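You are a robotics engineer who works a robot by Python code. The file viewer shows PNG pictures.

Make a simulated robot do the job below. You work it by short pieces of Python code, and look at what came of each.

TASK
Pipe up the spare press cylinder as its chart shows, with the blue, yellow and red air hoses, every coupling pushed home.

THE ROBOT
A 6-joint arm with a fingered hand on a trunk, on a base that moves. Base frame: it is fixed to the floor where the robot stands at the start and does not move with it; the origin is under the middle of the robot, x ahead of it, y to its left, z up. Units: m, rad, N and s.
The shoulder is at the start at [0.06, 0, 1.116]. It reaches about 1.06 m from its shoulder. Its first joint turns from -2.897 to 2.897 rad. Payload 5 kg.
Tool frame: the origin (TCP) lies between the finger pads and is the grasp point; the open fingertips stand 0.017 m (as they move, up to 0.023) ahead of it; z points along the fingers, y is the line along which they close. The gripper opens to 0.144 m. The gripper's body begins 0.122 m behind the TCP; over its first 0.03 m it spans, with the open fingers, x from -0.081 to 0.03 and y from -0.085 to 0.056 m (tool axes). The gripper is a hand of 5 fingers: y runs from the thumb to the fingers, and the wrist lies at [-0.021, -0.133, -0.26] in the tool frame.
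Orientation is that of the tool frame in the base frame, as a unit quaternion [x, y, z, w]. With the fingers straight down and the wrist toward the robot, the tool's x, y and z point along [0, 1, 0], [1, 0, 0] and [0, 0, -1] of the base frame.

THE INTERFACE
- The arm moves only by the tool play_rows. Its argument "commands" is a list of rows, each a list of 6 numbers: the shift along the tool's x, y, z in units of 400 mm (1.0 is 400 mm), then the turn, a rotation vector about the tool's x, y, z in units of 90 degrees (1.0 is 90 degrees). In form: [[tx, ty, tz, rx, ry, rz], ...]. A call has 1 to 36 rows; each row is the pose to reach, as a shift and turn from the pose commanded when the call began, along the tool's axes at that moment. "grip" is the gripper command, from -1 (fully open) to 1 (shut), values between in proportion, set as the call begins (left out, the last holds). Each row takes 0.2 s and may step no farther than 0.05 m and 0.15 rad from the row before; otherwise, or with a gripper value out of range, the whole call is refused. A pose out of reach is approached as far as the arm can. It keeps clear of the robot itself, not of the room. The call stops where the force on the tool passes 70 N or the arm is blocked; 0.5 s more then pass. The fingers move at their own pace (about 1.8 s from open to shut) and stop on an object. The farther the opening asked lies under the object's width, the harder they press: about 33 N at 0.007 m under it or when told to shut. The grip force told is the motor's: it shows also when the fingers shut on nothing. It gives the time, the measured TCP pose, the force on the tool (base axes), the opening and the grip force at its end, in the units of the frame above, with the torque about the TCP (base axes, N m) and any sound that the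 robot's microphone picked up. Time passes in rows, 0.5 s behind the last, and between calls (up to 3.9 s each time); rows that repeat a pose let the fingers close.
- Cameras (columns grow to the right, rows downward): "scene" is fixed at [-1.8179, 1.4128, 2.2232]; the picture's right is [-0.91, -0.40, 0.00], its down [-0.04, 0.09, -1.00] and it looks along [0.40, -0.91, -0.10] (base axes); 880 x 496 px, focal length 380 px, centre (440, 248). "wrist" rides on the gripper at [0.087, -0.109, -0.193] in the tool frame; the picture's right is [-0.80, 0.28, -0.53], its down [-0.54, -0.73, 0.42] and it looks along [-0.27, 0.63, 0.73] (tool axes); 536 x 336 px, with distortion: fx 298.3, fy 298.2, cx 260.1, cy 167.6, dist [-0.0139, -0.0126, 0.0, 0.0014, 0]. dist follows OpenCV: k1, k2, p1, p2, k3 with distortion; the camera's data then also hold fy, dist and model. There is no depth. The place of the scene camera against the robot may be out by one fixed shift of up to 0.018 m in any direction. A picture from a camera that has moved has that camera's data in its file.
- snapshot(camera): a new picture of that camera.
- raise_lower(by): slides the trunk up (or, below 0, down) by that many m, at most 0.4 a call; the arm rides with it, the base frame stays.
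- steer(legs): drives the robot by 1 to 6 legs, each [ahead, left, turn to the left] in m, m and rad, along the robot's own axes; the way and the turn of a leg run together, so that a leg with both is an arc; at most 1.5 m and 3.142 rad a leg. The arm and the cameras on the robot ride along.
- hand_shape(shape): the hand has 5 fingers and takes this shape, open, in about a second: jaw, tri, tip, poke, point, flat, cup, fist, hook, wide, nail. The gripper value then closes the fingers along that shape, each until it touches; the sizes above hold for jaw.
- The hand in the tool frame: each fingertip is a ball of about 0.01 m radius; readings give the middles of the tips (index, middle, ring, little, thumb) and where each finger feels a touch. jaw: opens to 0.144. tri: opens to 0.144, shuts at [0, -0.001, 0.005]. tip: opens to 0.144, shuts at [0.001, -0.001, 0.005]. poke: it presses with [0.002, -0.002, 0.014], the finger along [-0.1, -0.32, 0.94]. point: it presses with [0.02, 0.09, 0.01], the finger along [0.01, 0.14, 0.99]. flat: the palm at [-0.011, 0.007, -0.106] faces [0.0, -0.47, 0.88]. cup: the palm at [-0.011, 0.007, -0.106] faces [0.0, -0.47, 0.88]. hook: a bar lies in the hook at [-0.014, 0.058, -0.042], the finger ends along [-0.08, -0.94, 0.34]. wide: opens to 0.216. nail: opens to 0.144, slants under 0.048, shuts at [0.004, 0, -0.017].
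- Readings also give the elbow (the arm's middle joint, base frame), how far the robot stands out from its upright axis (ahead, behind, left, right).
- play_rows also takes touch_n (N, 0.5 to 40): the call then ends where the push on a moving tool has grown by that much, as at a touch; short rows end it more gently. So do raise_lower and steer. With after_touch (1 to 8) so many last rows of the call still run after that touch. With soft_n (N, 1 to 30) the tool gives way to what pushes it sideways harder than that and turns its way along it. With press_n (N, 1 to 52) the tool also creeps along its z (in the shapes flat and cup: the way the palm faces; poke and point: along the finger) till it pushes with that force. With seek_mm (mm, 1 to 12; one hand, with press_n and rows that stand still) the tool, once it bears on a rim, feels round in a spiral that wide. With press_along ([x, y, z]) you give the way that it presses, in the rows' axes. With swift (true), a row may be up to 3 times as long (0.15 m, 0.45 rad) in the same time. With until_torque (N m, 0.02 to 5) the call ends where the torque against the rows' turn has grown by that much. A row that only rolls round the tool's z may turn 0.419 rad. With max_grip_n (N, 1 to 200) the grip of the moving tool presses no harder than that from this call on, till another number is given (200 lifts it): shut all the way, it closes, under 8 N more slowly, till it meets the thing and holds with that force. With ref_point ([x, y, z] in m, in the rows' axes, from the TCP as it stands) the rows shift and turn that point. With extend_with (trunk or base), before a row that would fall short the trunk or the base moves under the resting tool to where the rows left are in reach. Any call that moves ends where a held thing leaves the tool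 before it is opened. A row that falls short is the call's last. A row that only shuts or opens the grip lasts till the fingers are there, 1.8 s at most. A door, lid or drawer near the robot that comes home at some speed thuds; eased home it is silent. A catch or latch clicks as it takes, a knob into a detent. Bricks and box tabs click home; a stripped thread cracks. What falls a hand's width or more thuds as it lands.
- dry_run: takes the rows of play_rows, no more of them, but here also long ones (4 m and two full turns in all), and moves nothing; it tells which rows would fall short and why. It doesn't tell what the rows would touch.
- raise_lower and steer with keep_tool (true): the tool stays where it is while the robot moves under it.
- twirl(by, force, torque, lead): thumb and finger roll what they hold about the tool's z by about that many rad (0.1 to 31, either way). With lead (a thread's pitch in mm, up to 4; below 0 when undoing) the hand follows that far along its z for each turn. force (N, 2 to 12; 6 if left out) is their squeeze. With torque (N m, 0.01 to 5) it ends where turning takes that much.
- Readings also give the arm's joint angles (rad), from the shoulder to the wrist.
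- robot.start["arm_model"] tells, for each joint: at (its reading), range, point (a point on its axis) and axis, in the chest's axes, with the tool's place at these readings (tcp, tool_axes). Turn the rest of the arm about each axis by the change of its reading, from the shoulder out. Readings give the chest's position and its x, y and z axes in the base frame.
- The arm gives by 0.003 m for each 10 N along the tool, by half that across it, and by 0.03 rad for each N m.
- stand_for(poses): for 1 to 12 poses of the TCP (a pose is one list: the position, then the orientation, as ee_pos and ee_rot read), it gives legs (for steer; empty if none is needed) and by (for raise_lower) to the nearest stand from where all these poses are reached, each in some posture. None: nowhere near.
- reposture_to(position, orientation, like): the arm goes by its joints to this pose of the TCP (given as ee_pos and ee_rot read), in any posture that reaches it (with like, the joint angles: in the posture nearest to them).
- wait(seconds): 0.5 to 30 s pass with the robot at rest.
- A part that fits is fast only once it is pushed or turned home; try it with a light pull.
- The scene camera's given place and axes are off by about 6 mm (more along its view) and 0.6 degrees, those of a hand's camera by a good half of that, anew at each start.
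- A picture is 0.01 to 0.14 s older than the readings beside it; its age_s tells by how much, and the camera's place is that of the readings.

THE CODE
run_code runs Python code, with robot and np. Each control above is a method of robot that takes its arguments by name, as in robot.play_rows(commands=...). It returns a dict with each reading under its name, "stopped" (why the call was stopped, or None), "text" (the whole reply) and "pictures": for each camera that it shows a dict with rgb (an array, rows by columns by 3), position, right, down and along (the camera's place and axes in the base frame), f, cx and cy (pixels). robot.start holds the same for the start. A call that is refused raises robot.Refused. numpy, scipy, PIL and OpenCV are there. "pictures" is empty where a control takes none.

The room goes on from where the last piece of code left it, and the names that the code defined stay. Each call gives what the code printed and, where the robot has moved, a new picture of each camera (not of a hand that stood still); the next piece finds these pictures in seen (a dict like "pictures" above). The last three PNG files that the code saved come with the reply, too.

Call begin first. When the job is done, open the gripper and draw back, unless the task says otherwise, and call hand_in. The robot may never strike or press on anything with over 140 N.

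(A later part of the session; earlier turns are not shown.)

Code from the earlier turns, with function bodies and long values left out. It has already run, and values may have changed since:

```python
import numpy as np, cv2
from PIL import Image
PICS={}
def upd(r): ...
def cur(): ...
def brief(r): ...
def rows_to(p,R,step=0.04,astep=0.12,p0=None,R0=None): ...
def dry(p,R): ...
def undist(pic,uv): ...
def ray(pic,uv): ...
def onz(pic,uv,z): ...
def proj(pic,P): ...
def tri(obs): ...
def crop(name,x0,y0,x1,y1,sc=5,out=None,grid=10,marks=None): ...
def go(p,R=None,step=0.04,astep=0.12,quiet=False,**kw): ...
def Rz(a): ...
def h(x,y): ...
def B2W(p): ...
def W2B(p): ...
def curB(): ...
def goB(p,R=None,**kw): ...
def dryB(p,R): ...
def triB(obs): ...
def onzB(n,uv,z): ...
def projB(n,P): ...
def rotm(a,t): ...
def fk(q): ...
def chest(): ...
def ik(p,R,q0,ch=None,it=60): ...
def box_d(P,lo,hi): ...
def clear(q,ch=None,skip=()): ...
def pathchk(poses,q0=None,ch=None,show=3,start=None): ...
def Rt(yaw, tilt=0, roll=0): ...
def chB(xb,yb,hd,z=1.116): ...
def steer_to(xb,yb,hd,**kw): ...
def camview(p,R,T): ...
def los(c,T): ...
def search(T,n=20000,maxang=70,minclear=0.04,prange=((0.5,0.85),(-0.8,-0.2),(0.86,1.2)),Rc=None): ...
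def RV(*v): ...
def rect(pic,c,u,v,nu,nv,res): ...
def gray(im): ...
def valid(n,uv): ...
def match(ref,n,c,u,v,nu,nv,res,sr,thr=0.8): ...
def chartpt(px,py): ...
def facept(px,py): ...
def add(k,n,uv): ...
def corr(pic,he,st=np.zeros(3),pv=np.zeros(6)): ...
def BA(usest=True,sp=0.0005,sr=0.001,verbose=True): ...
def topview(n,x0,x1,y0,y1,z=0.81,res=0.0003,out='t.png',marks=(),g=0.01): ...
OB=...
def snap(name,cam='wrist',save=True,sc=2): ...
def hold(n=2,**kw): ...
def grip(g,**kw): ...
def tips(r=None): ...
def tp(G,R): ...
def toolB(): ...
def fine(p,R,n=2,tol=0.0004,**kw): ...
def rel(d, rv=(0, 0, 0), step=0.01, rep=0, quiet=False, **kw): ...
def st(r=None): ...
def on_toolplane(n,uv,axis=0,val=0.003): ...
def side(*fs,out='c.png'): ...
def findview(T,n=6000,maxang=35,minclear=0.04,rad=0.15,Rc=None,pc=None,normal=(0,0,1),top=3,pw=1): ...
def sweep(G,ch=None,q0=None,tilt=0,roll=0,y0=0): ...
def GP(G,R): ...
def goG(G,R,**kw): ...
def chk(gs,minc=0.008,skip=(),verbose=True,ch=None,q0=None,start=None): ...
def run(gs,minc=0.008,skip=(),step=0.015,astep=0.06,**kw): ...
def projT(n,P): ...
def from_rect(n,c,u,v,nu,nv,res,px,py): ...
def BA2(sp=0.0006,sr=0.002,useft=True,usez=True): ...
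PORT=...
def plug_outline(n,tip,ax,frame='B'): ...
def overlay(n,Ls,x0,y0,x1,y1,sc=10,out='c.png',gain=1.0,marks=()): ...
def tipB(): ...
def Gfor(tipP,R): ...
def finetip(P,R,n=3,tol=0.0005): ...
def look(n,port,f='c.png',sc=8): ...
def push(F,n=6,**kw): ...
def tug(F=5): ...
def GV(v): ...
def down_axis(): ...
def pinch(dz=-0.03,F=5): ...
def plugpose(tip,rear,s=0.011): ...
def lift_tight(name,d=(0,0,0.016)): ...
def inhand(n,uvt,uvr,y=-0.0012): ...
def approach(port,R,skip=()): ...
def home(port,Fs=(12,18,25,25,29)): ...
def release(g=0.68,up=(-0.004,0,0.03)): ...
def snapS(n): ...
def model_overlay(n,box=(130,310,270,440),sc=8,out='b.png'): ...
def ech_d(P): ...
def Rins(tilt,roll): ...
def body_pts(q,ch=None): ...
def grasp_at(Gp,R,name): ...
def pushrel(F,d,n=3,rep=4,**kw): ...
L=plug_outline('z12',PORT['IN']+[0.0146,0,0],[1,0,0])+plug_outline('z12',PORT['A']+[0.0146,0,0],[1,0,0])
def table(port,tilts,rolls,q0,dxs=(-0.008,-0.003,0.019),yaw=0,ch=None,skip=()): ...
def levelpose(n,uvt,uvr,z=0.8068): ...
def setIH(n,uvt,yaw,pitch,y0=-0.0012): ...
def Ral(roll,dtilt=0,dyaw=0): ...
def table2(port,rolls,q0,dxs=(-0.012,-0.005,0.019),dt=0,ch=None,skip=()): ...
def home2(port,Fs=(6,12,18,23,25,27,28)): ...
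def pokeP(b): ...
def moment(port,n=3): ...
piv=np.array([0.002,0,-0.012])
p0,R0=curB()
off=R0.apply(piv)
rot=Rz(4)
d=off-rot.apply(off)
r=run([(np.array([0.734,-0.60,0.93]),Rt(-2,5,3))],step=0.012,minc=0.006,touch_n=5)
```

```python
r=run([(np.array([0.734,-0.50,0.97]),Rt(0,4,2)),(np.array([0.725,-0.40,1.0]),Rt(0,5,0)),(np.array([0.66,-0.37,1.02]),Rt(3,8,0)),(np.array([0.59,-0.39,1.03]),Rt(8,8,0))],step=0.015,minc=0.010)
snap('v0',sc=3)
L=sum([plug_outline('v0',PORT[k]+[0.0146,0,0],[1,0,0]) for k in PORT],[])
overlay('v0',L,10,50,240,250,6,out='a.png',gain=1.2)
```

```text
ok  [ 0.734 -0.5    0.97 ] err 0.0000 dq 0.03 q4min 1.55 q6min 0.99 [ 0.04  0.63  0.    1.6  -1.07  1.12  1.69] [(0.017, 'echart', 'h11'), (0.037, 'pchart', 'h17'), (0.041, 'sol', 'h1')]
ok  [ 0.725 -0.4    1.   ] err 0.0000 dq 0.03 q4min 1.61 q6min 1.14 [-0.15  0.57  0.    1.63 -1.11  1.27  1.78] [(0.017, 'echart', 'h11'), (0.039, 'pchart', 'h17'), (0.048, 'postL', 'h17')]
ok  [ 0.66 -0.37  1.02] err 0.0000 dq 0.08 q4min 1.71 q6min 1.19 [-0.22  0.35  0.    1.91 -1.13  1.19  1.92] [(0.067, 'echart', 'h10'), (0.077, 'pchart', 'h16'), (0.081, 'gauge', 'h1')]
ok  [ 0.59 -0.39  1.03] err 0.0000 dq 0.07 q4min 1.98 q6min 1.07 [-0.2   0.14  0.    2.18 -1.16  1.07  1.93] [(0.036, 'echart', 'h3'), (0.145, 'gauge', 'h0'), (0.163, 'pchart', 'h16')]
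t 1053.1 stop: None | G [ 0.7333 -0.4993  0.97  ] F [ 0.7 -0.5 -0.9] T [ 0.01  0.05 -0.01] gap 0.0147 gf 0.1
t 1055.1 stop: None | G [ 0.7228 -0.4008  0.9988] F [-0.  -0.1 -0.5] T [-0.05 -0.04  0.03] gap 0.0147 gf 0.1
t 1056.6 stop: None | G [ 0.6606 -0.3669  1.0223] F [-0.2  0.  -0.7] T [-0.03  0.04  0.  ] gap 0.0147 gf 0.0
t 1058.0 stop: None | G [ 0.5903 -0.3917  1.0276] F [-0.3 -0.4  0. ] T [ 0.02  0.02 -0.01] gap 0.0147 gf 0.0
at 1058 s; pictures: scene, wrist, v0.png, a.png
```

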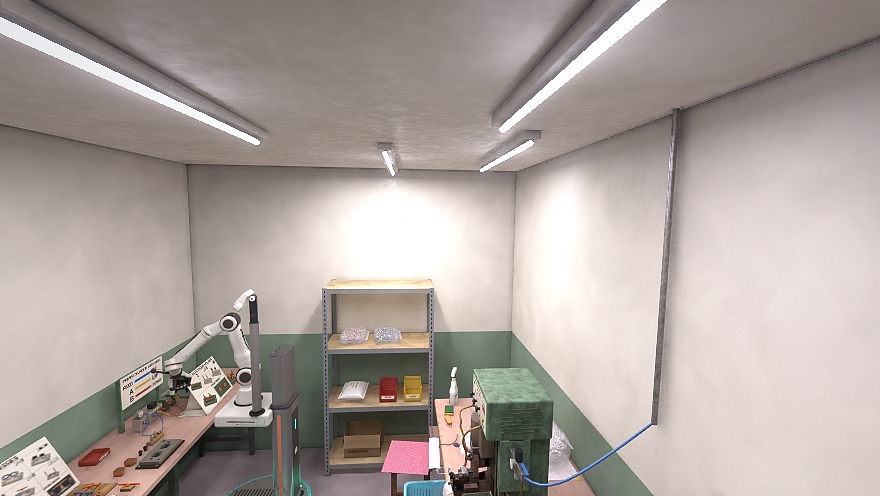

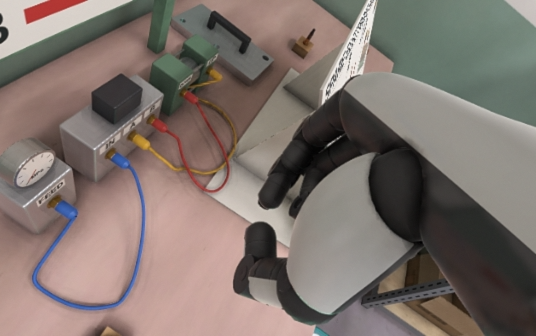

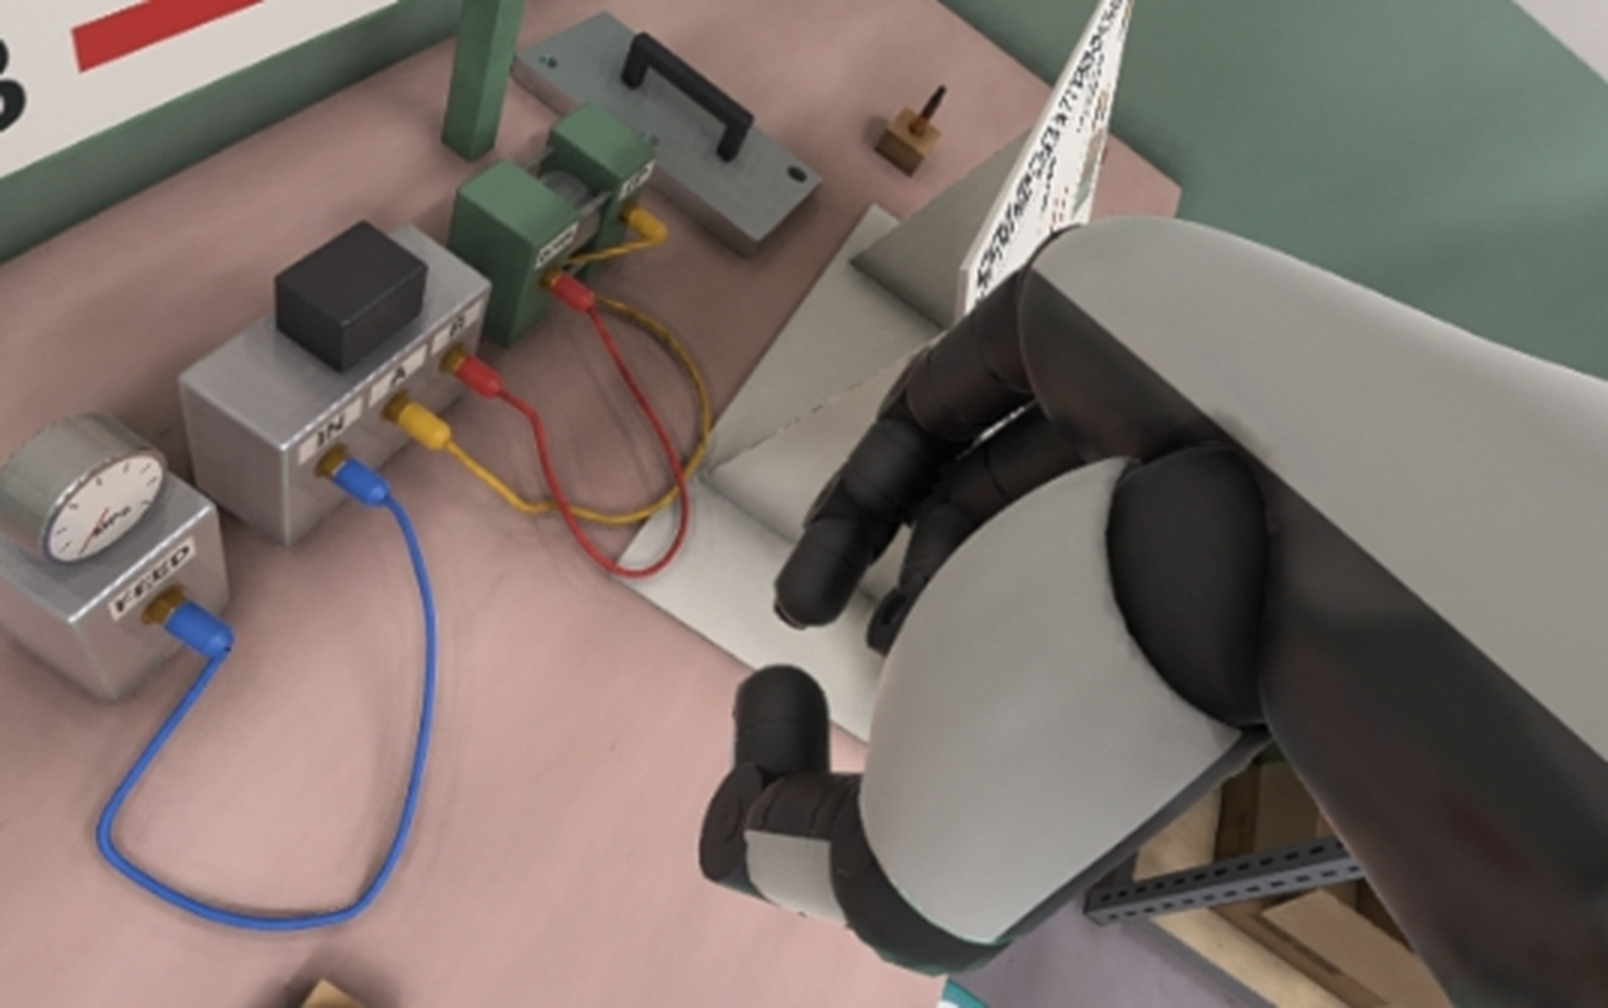

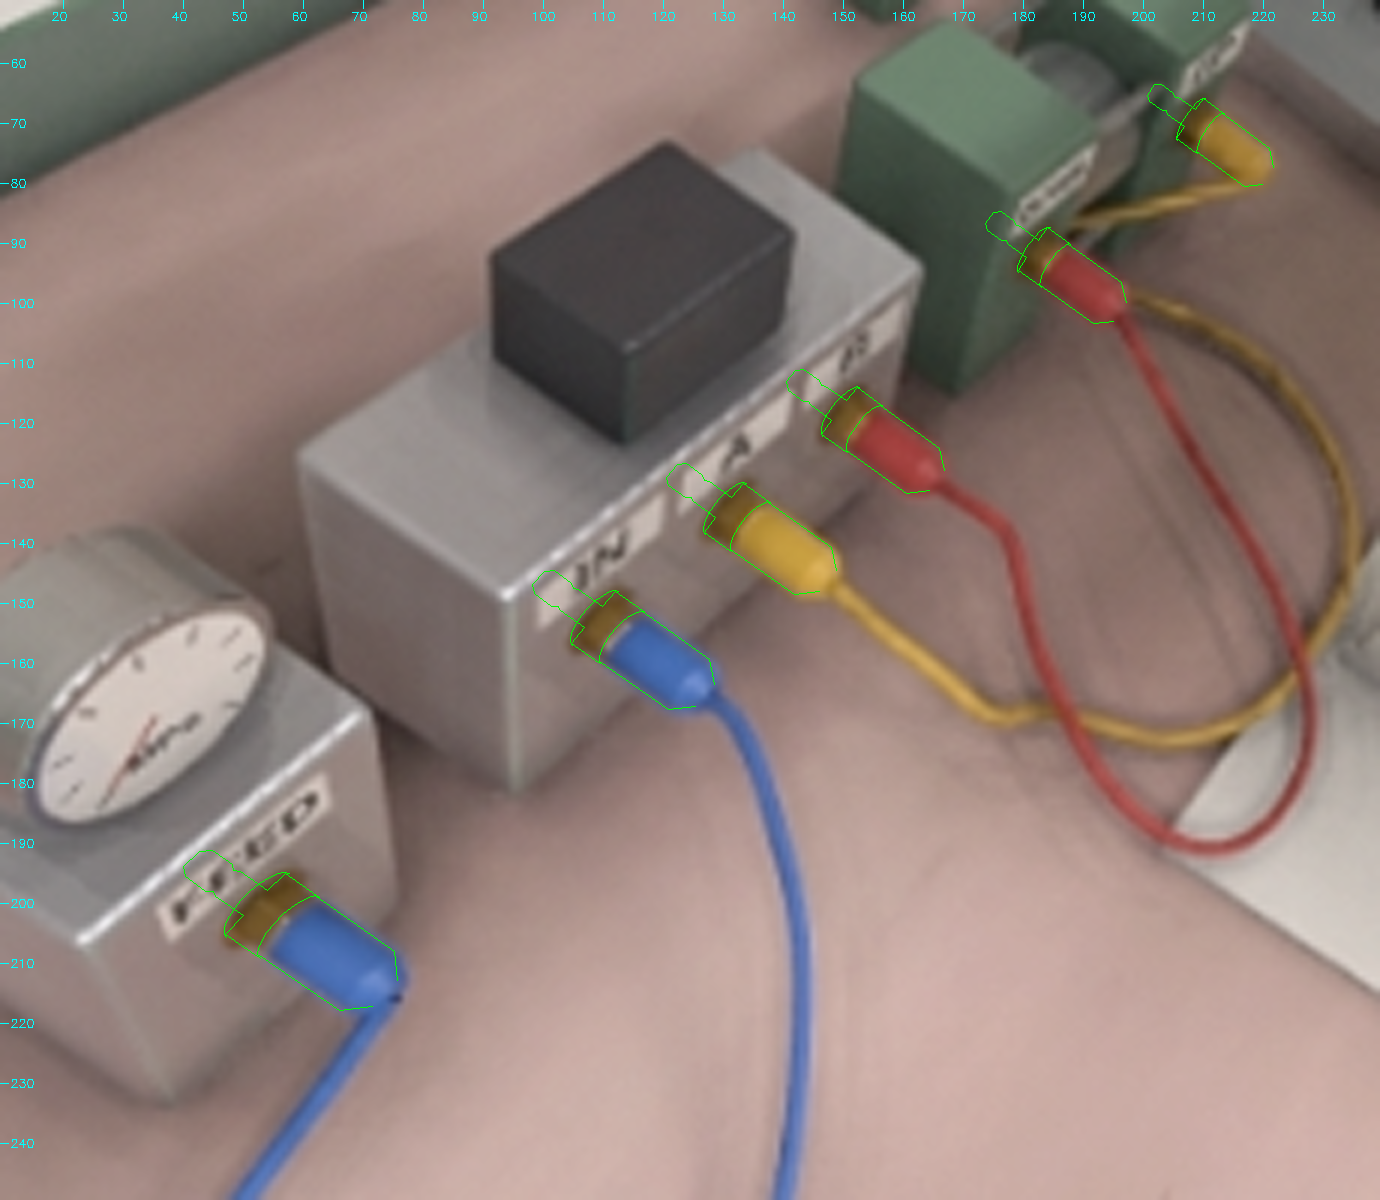

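```python
r=run([(np.array([0.56,-0.34,1.15]),Rt(15,8)),(np.array([0.52,-0.30,1.28]),Rt(25,8))],step=0.02)
r=upd(robot.hand_shape(shape='jaw'));r=grip(-1.0,max_grip_n=200);r=upd(robot.wait(seconds=3));print(r['finger_gap'],r.get('heard'))
snap('v1',sc=3);snapS('v1s')
a=robot.start['pictures']['scene']['rgb'][340:496,0:270];b=PICS['v1s']['rgb'][340:496,0:270]
im=np.vstack([cv2.resize(x,None,fx=4,fy=4,interpolation=cv2.INTER_CUBIC) for x in (a,b)]);Image.fromarray(im).save('cmp.png')
```

```text
ok  [ 0.56 -0.34  1.15] err 0.0000 dq 0.04 q4min 2.15 q6min 1.08 [-0.32 -0.13  0.    2.15 -1.11  1.33  1.59] [(0.041, 'echart', 'h3'), (0.202, 'gauge', 'h2'), (0.206, 'bush', 'h1')]
ok  [ 0.52 -0.3   1.28] err 0.0000 dq 0.04 q4min 2.01 q6min 1.36 [-0.43 -0.34  0.    2.01 -1.14  1.62  1.2 ] [(0.154, 'echart', 'h3'), (0.276, 'pchart', 'h3'), (0.286, 'postL', 'h3')]
t 1060.0 stop: None | G [ 0.5604 -0.3406  1.1496] F [0.3 0.2 0.5] T [-0.06  0.04 -0.02] gap 0.0147 gf 0.1
t 1062.4 stop: None | G [ 0.5171 -0.298   1.282 ] F [-0.  -1.1  0.4] T [ 0.   -0.01  0.  ] gap 0.0146 gf 0.0
0.1391 None
at 1067 s; pictures: scene, wrist, v1.png, cmp.png
```

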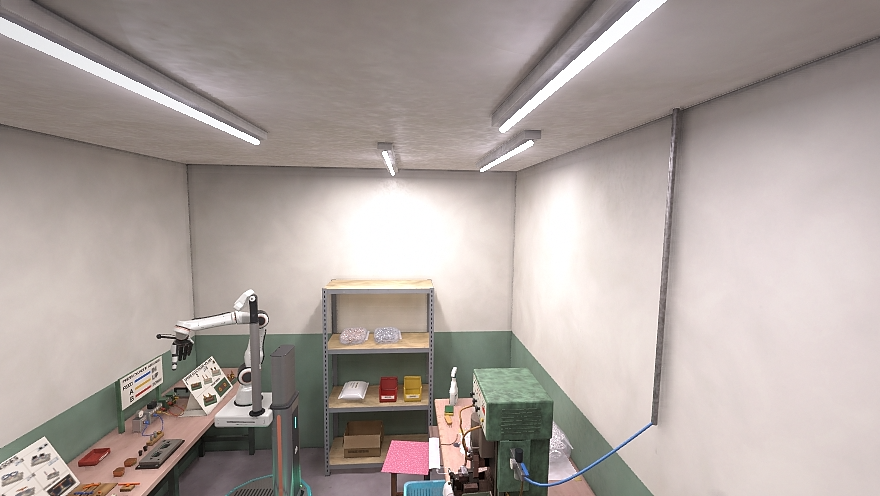

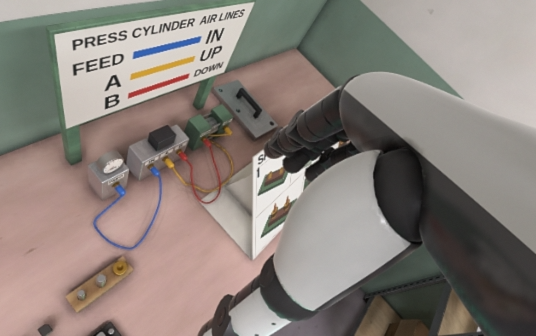

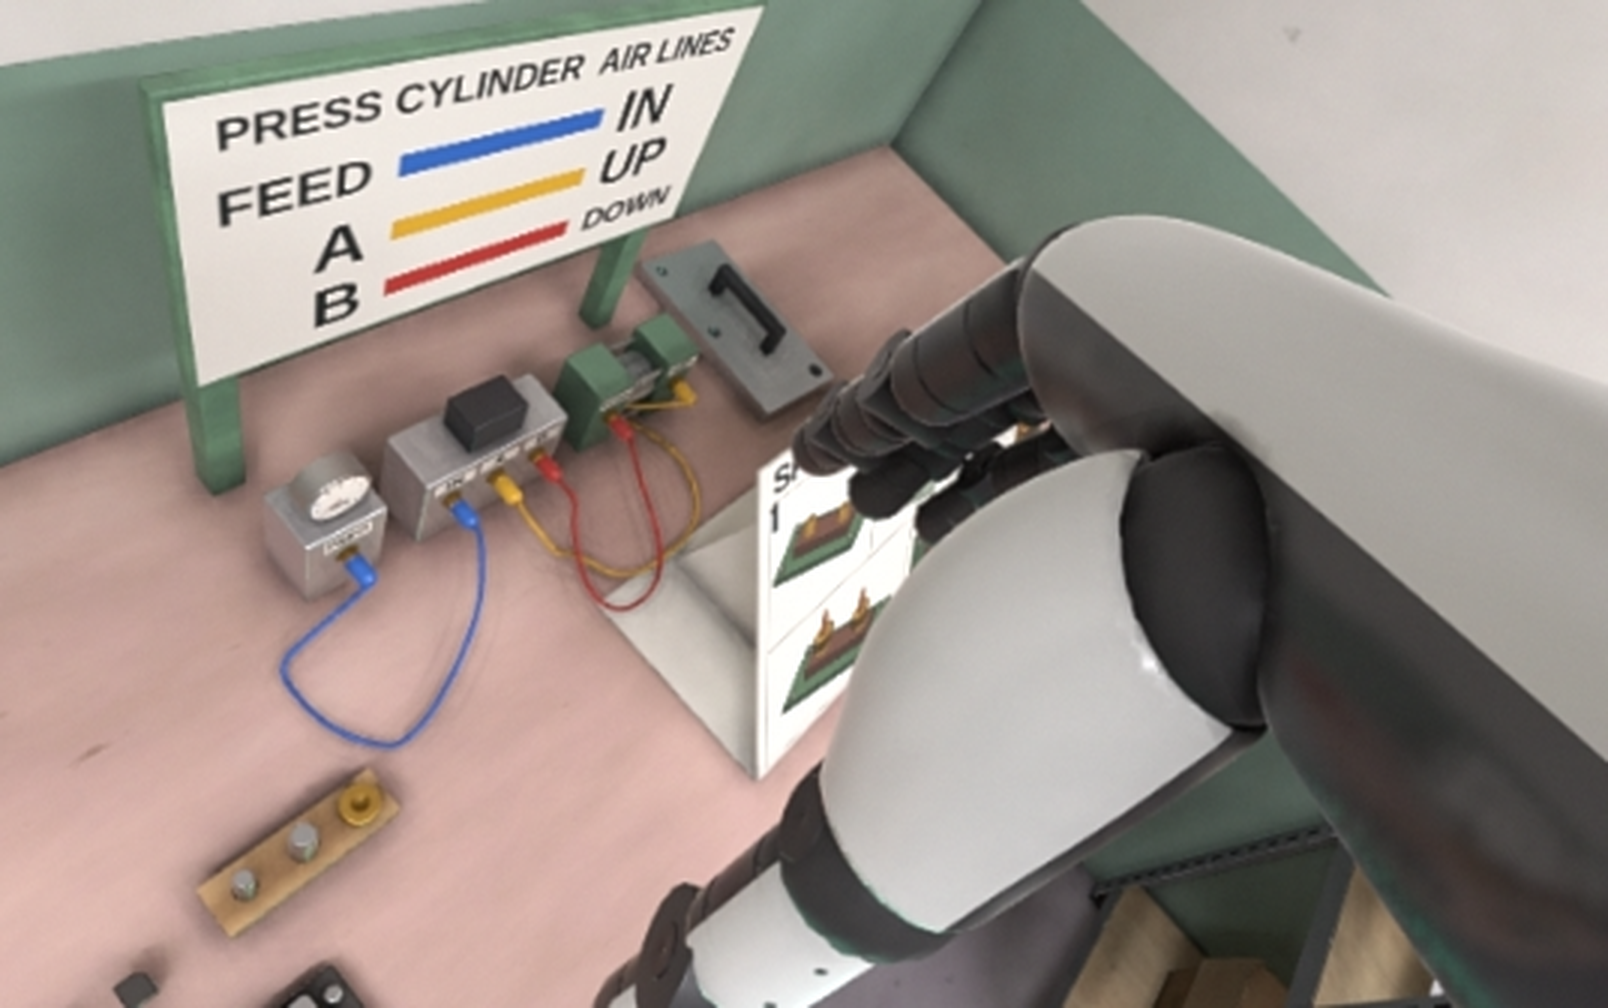

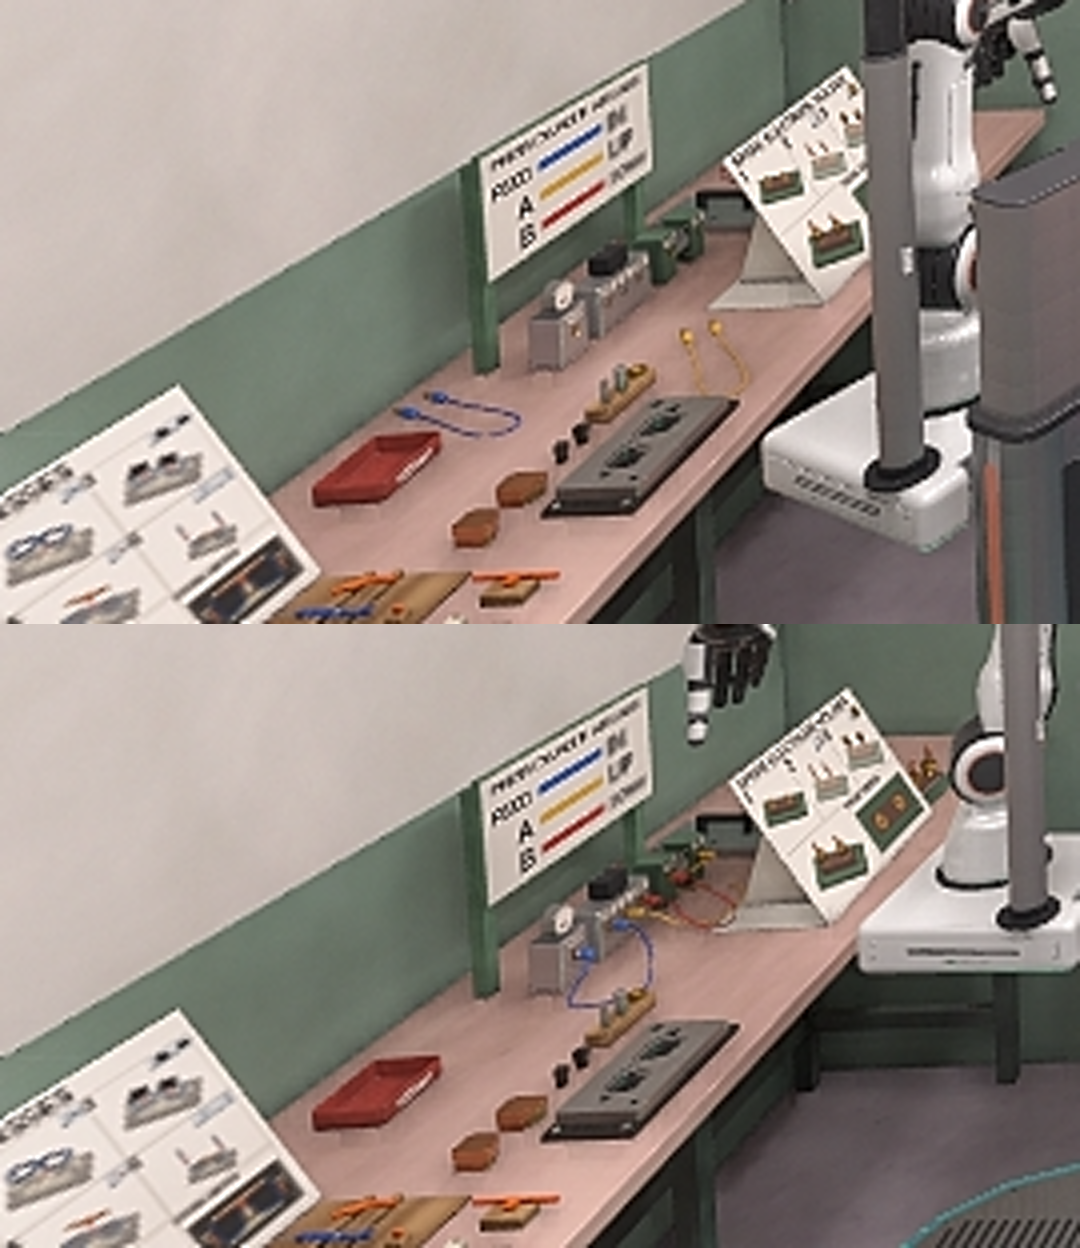

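```python
ims=[]
for n in ['z14','r11','r17','r19','r20','r24','r25','v0']:
    im=topview(n,0.44,0.68,-0.54,-0.47,z=0.802,res=0.0003,out=None,g=0.01).copy();cv2.putText(im,n,(60,60),0,0.9,(255,255,255),2);ims.append(im)
Image.fromarray(np.hstack(ims)).save('a.png')
cs=[]
for n in ['z1s','r13s','r25s','v1s']:
    cs.append(cv2.resize(PICS[n]['rgb'][350:422,170:240],None,fx=6,fy=6,interpolation=cv2.INTER_CUBIC))
Image.fromarray(np.hstack(cs)).save('b.png')
```

```text
at 1067 s; pictures: a.png, b.png
```

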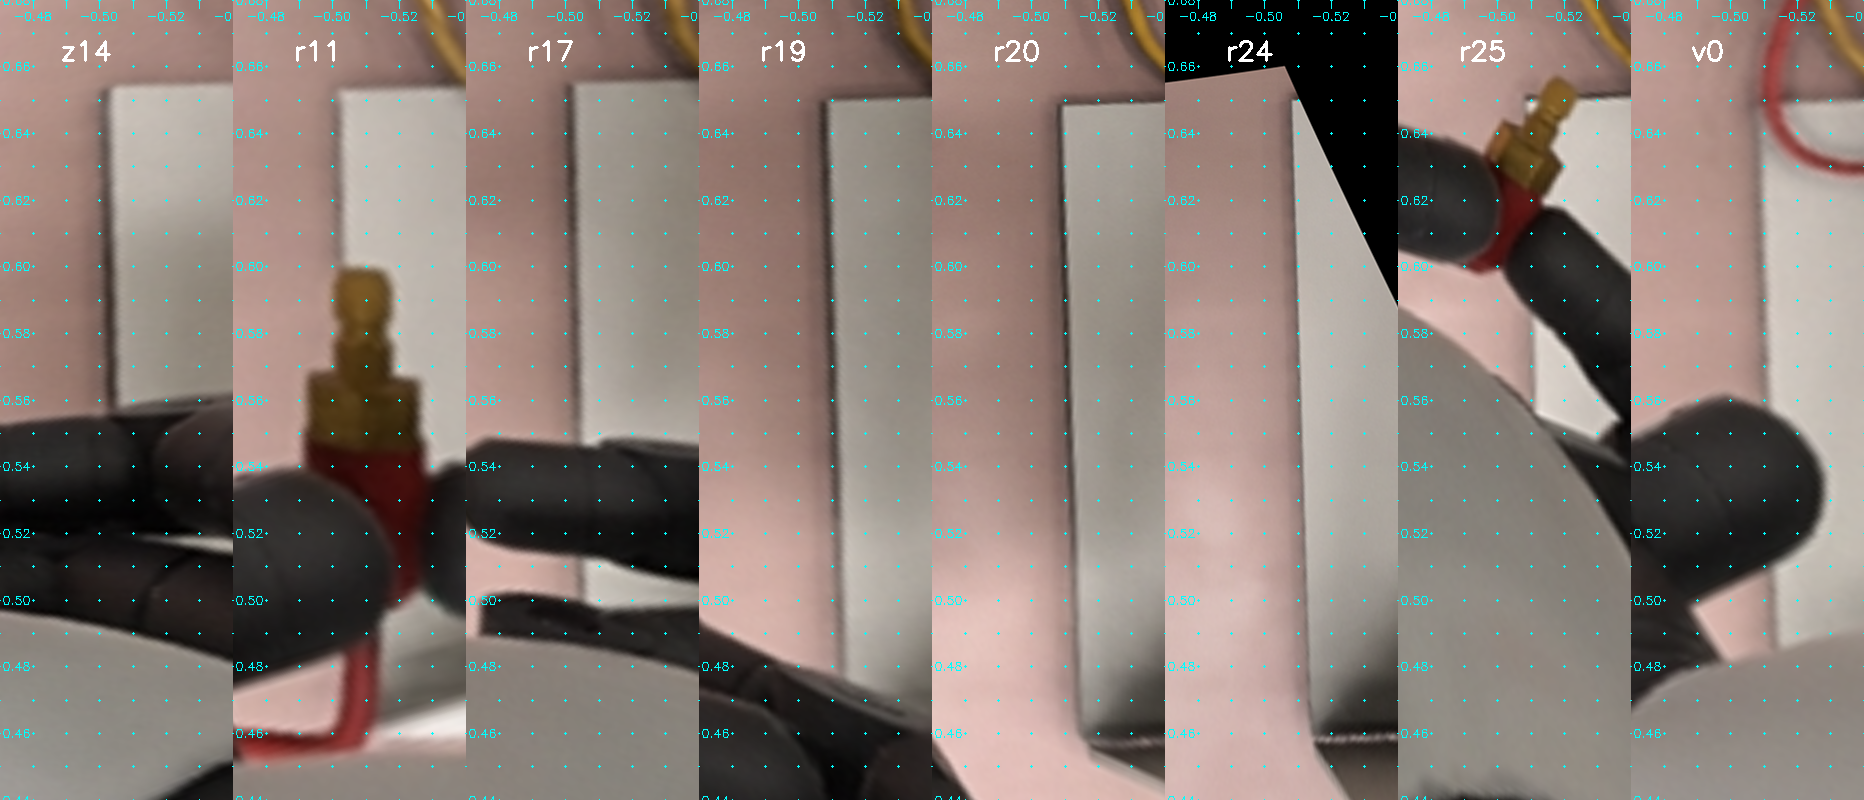

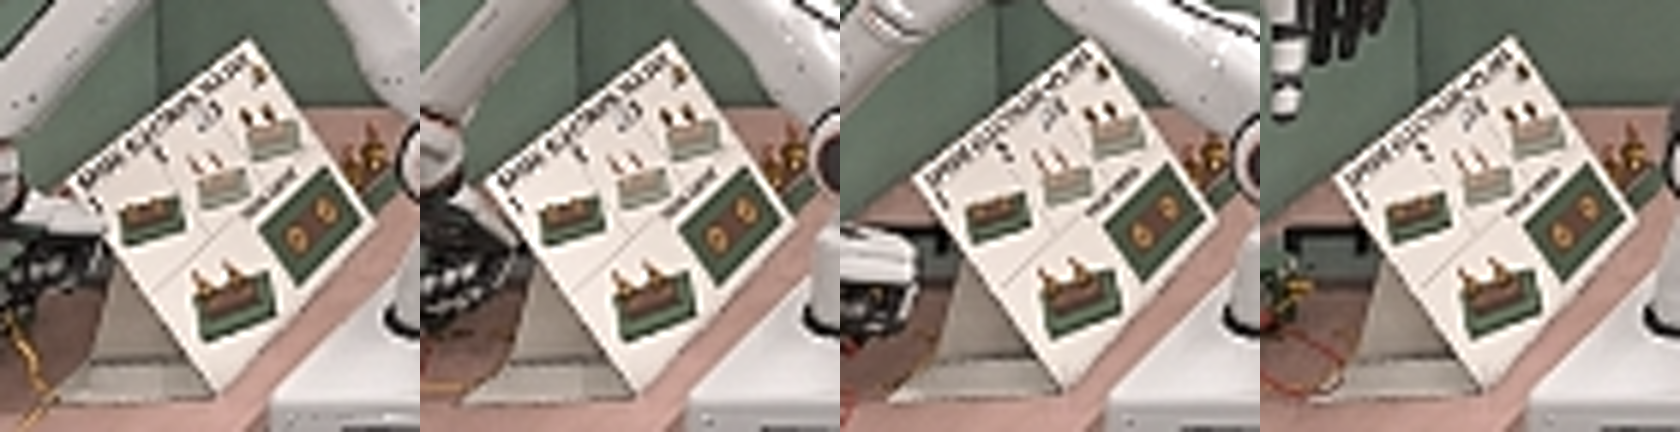

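Request:
hand_in()

```text
Handed in.
```

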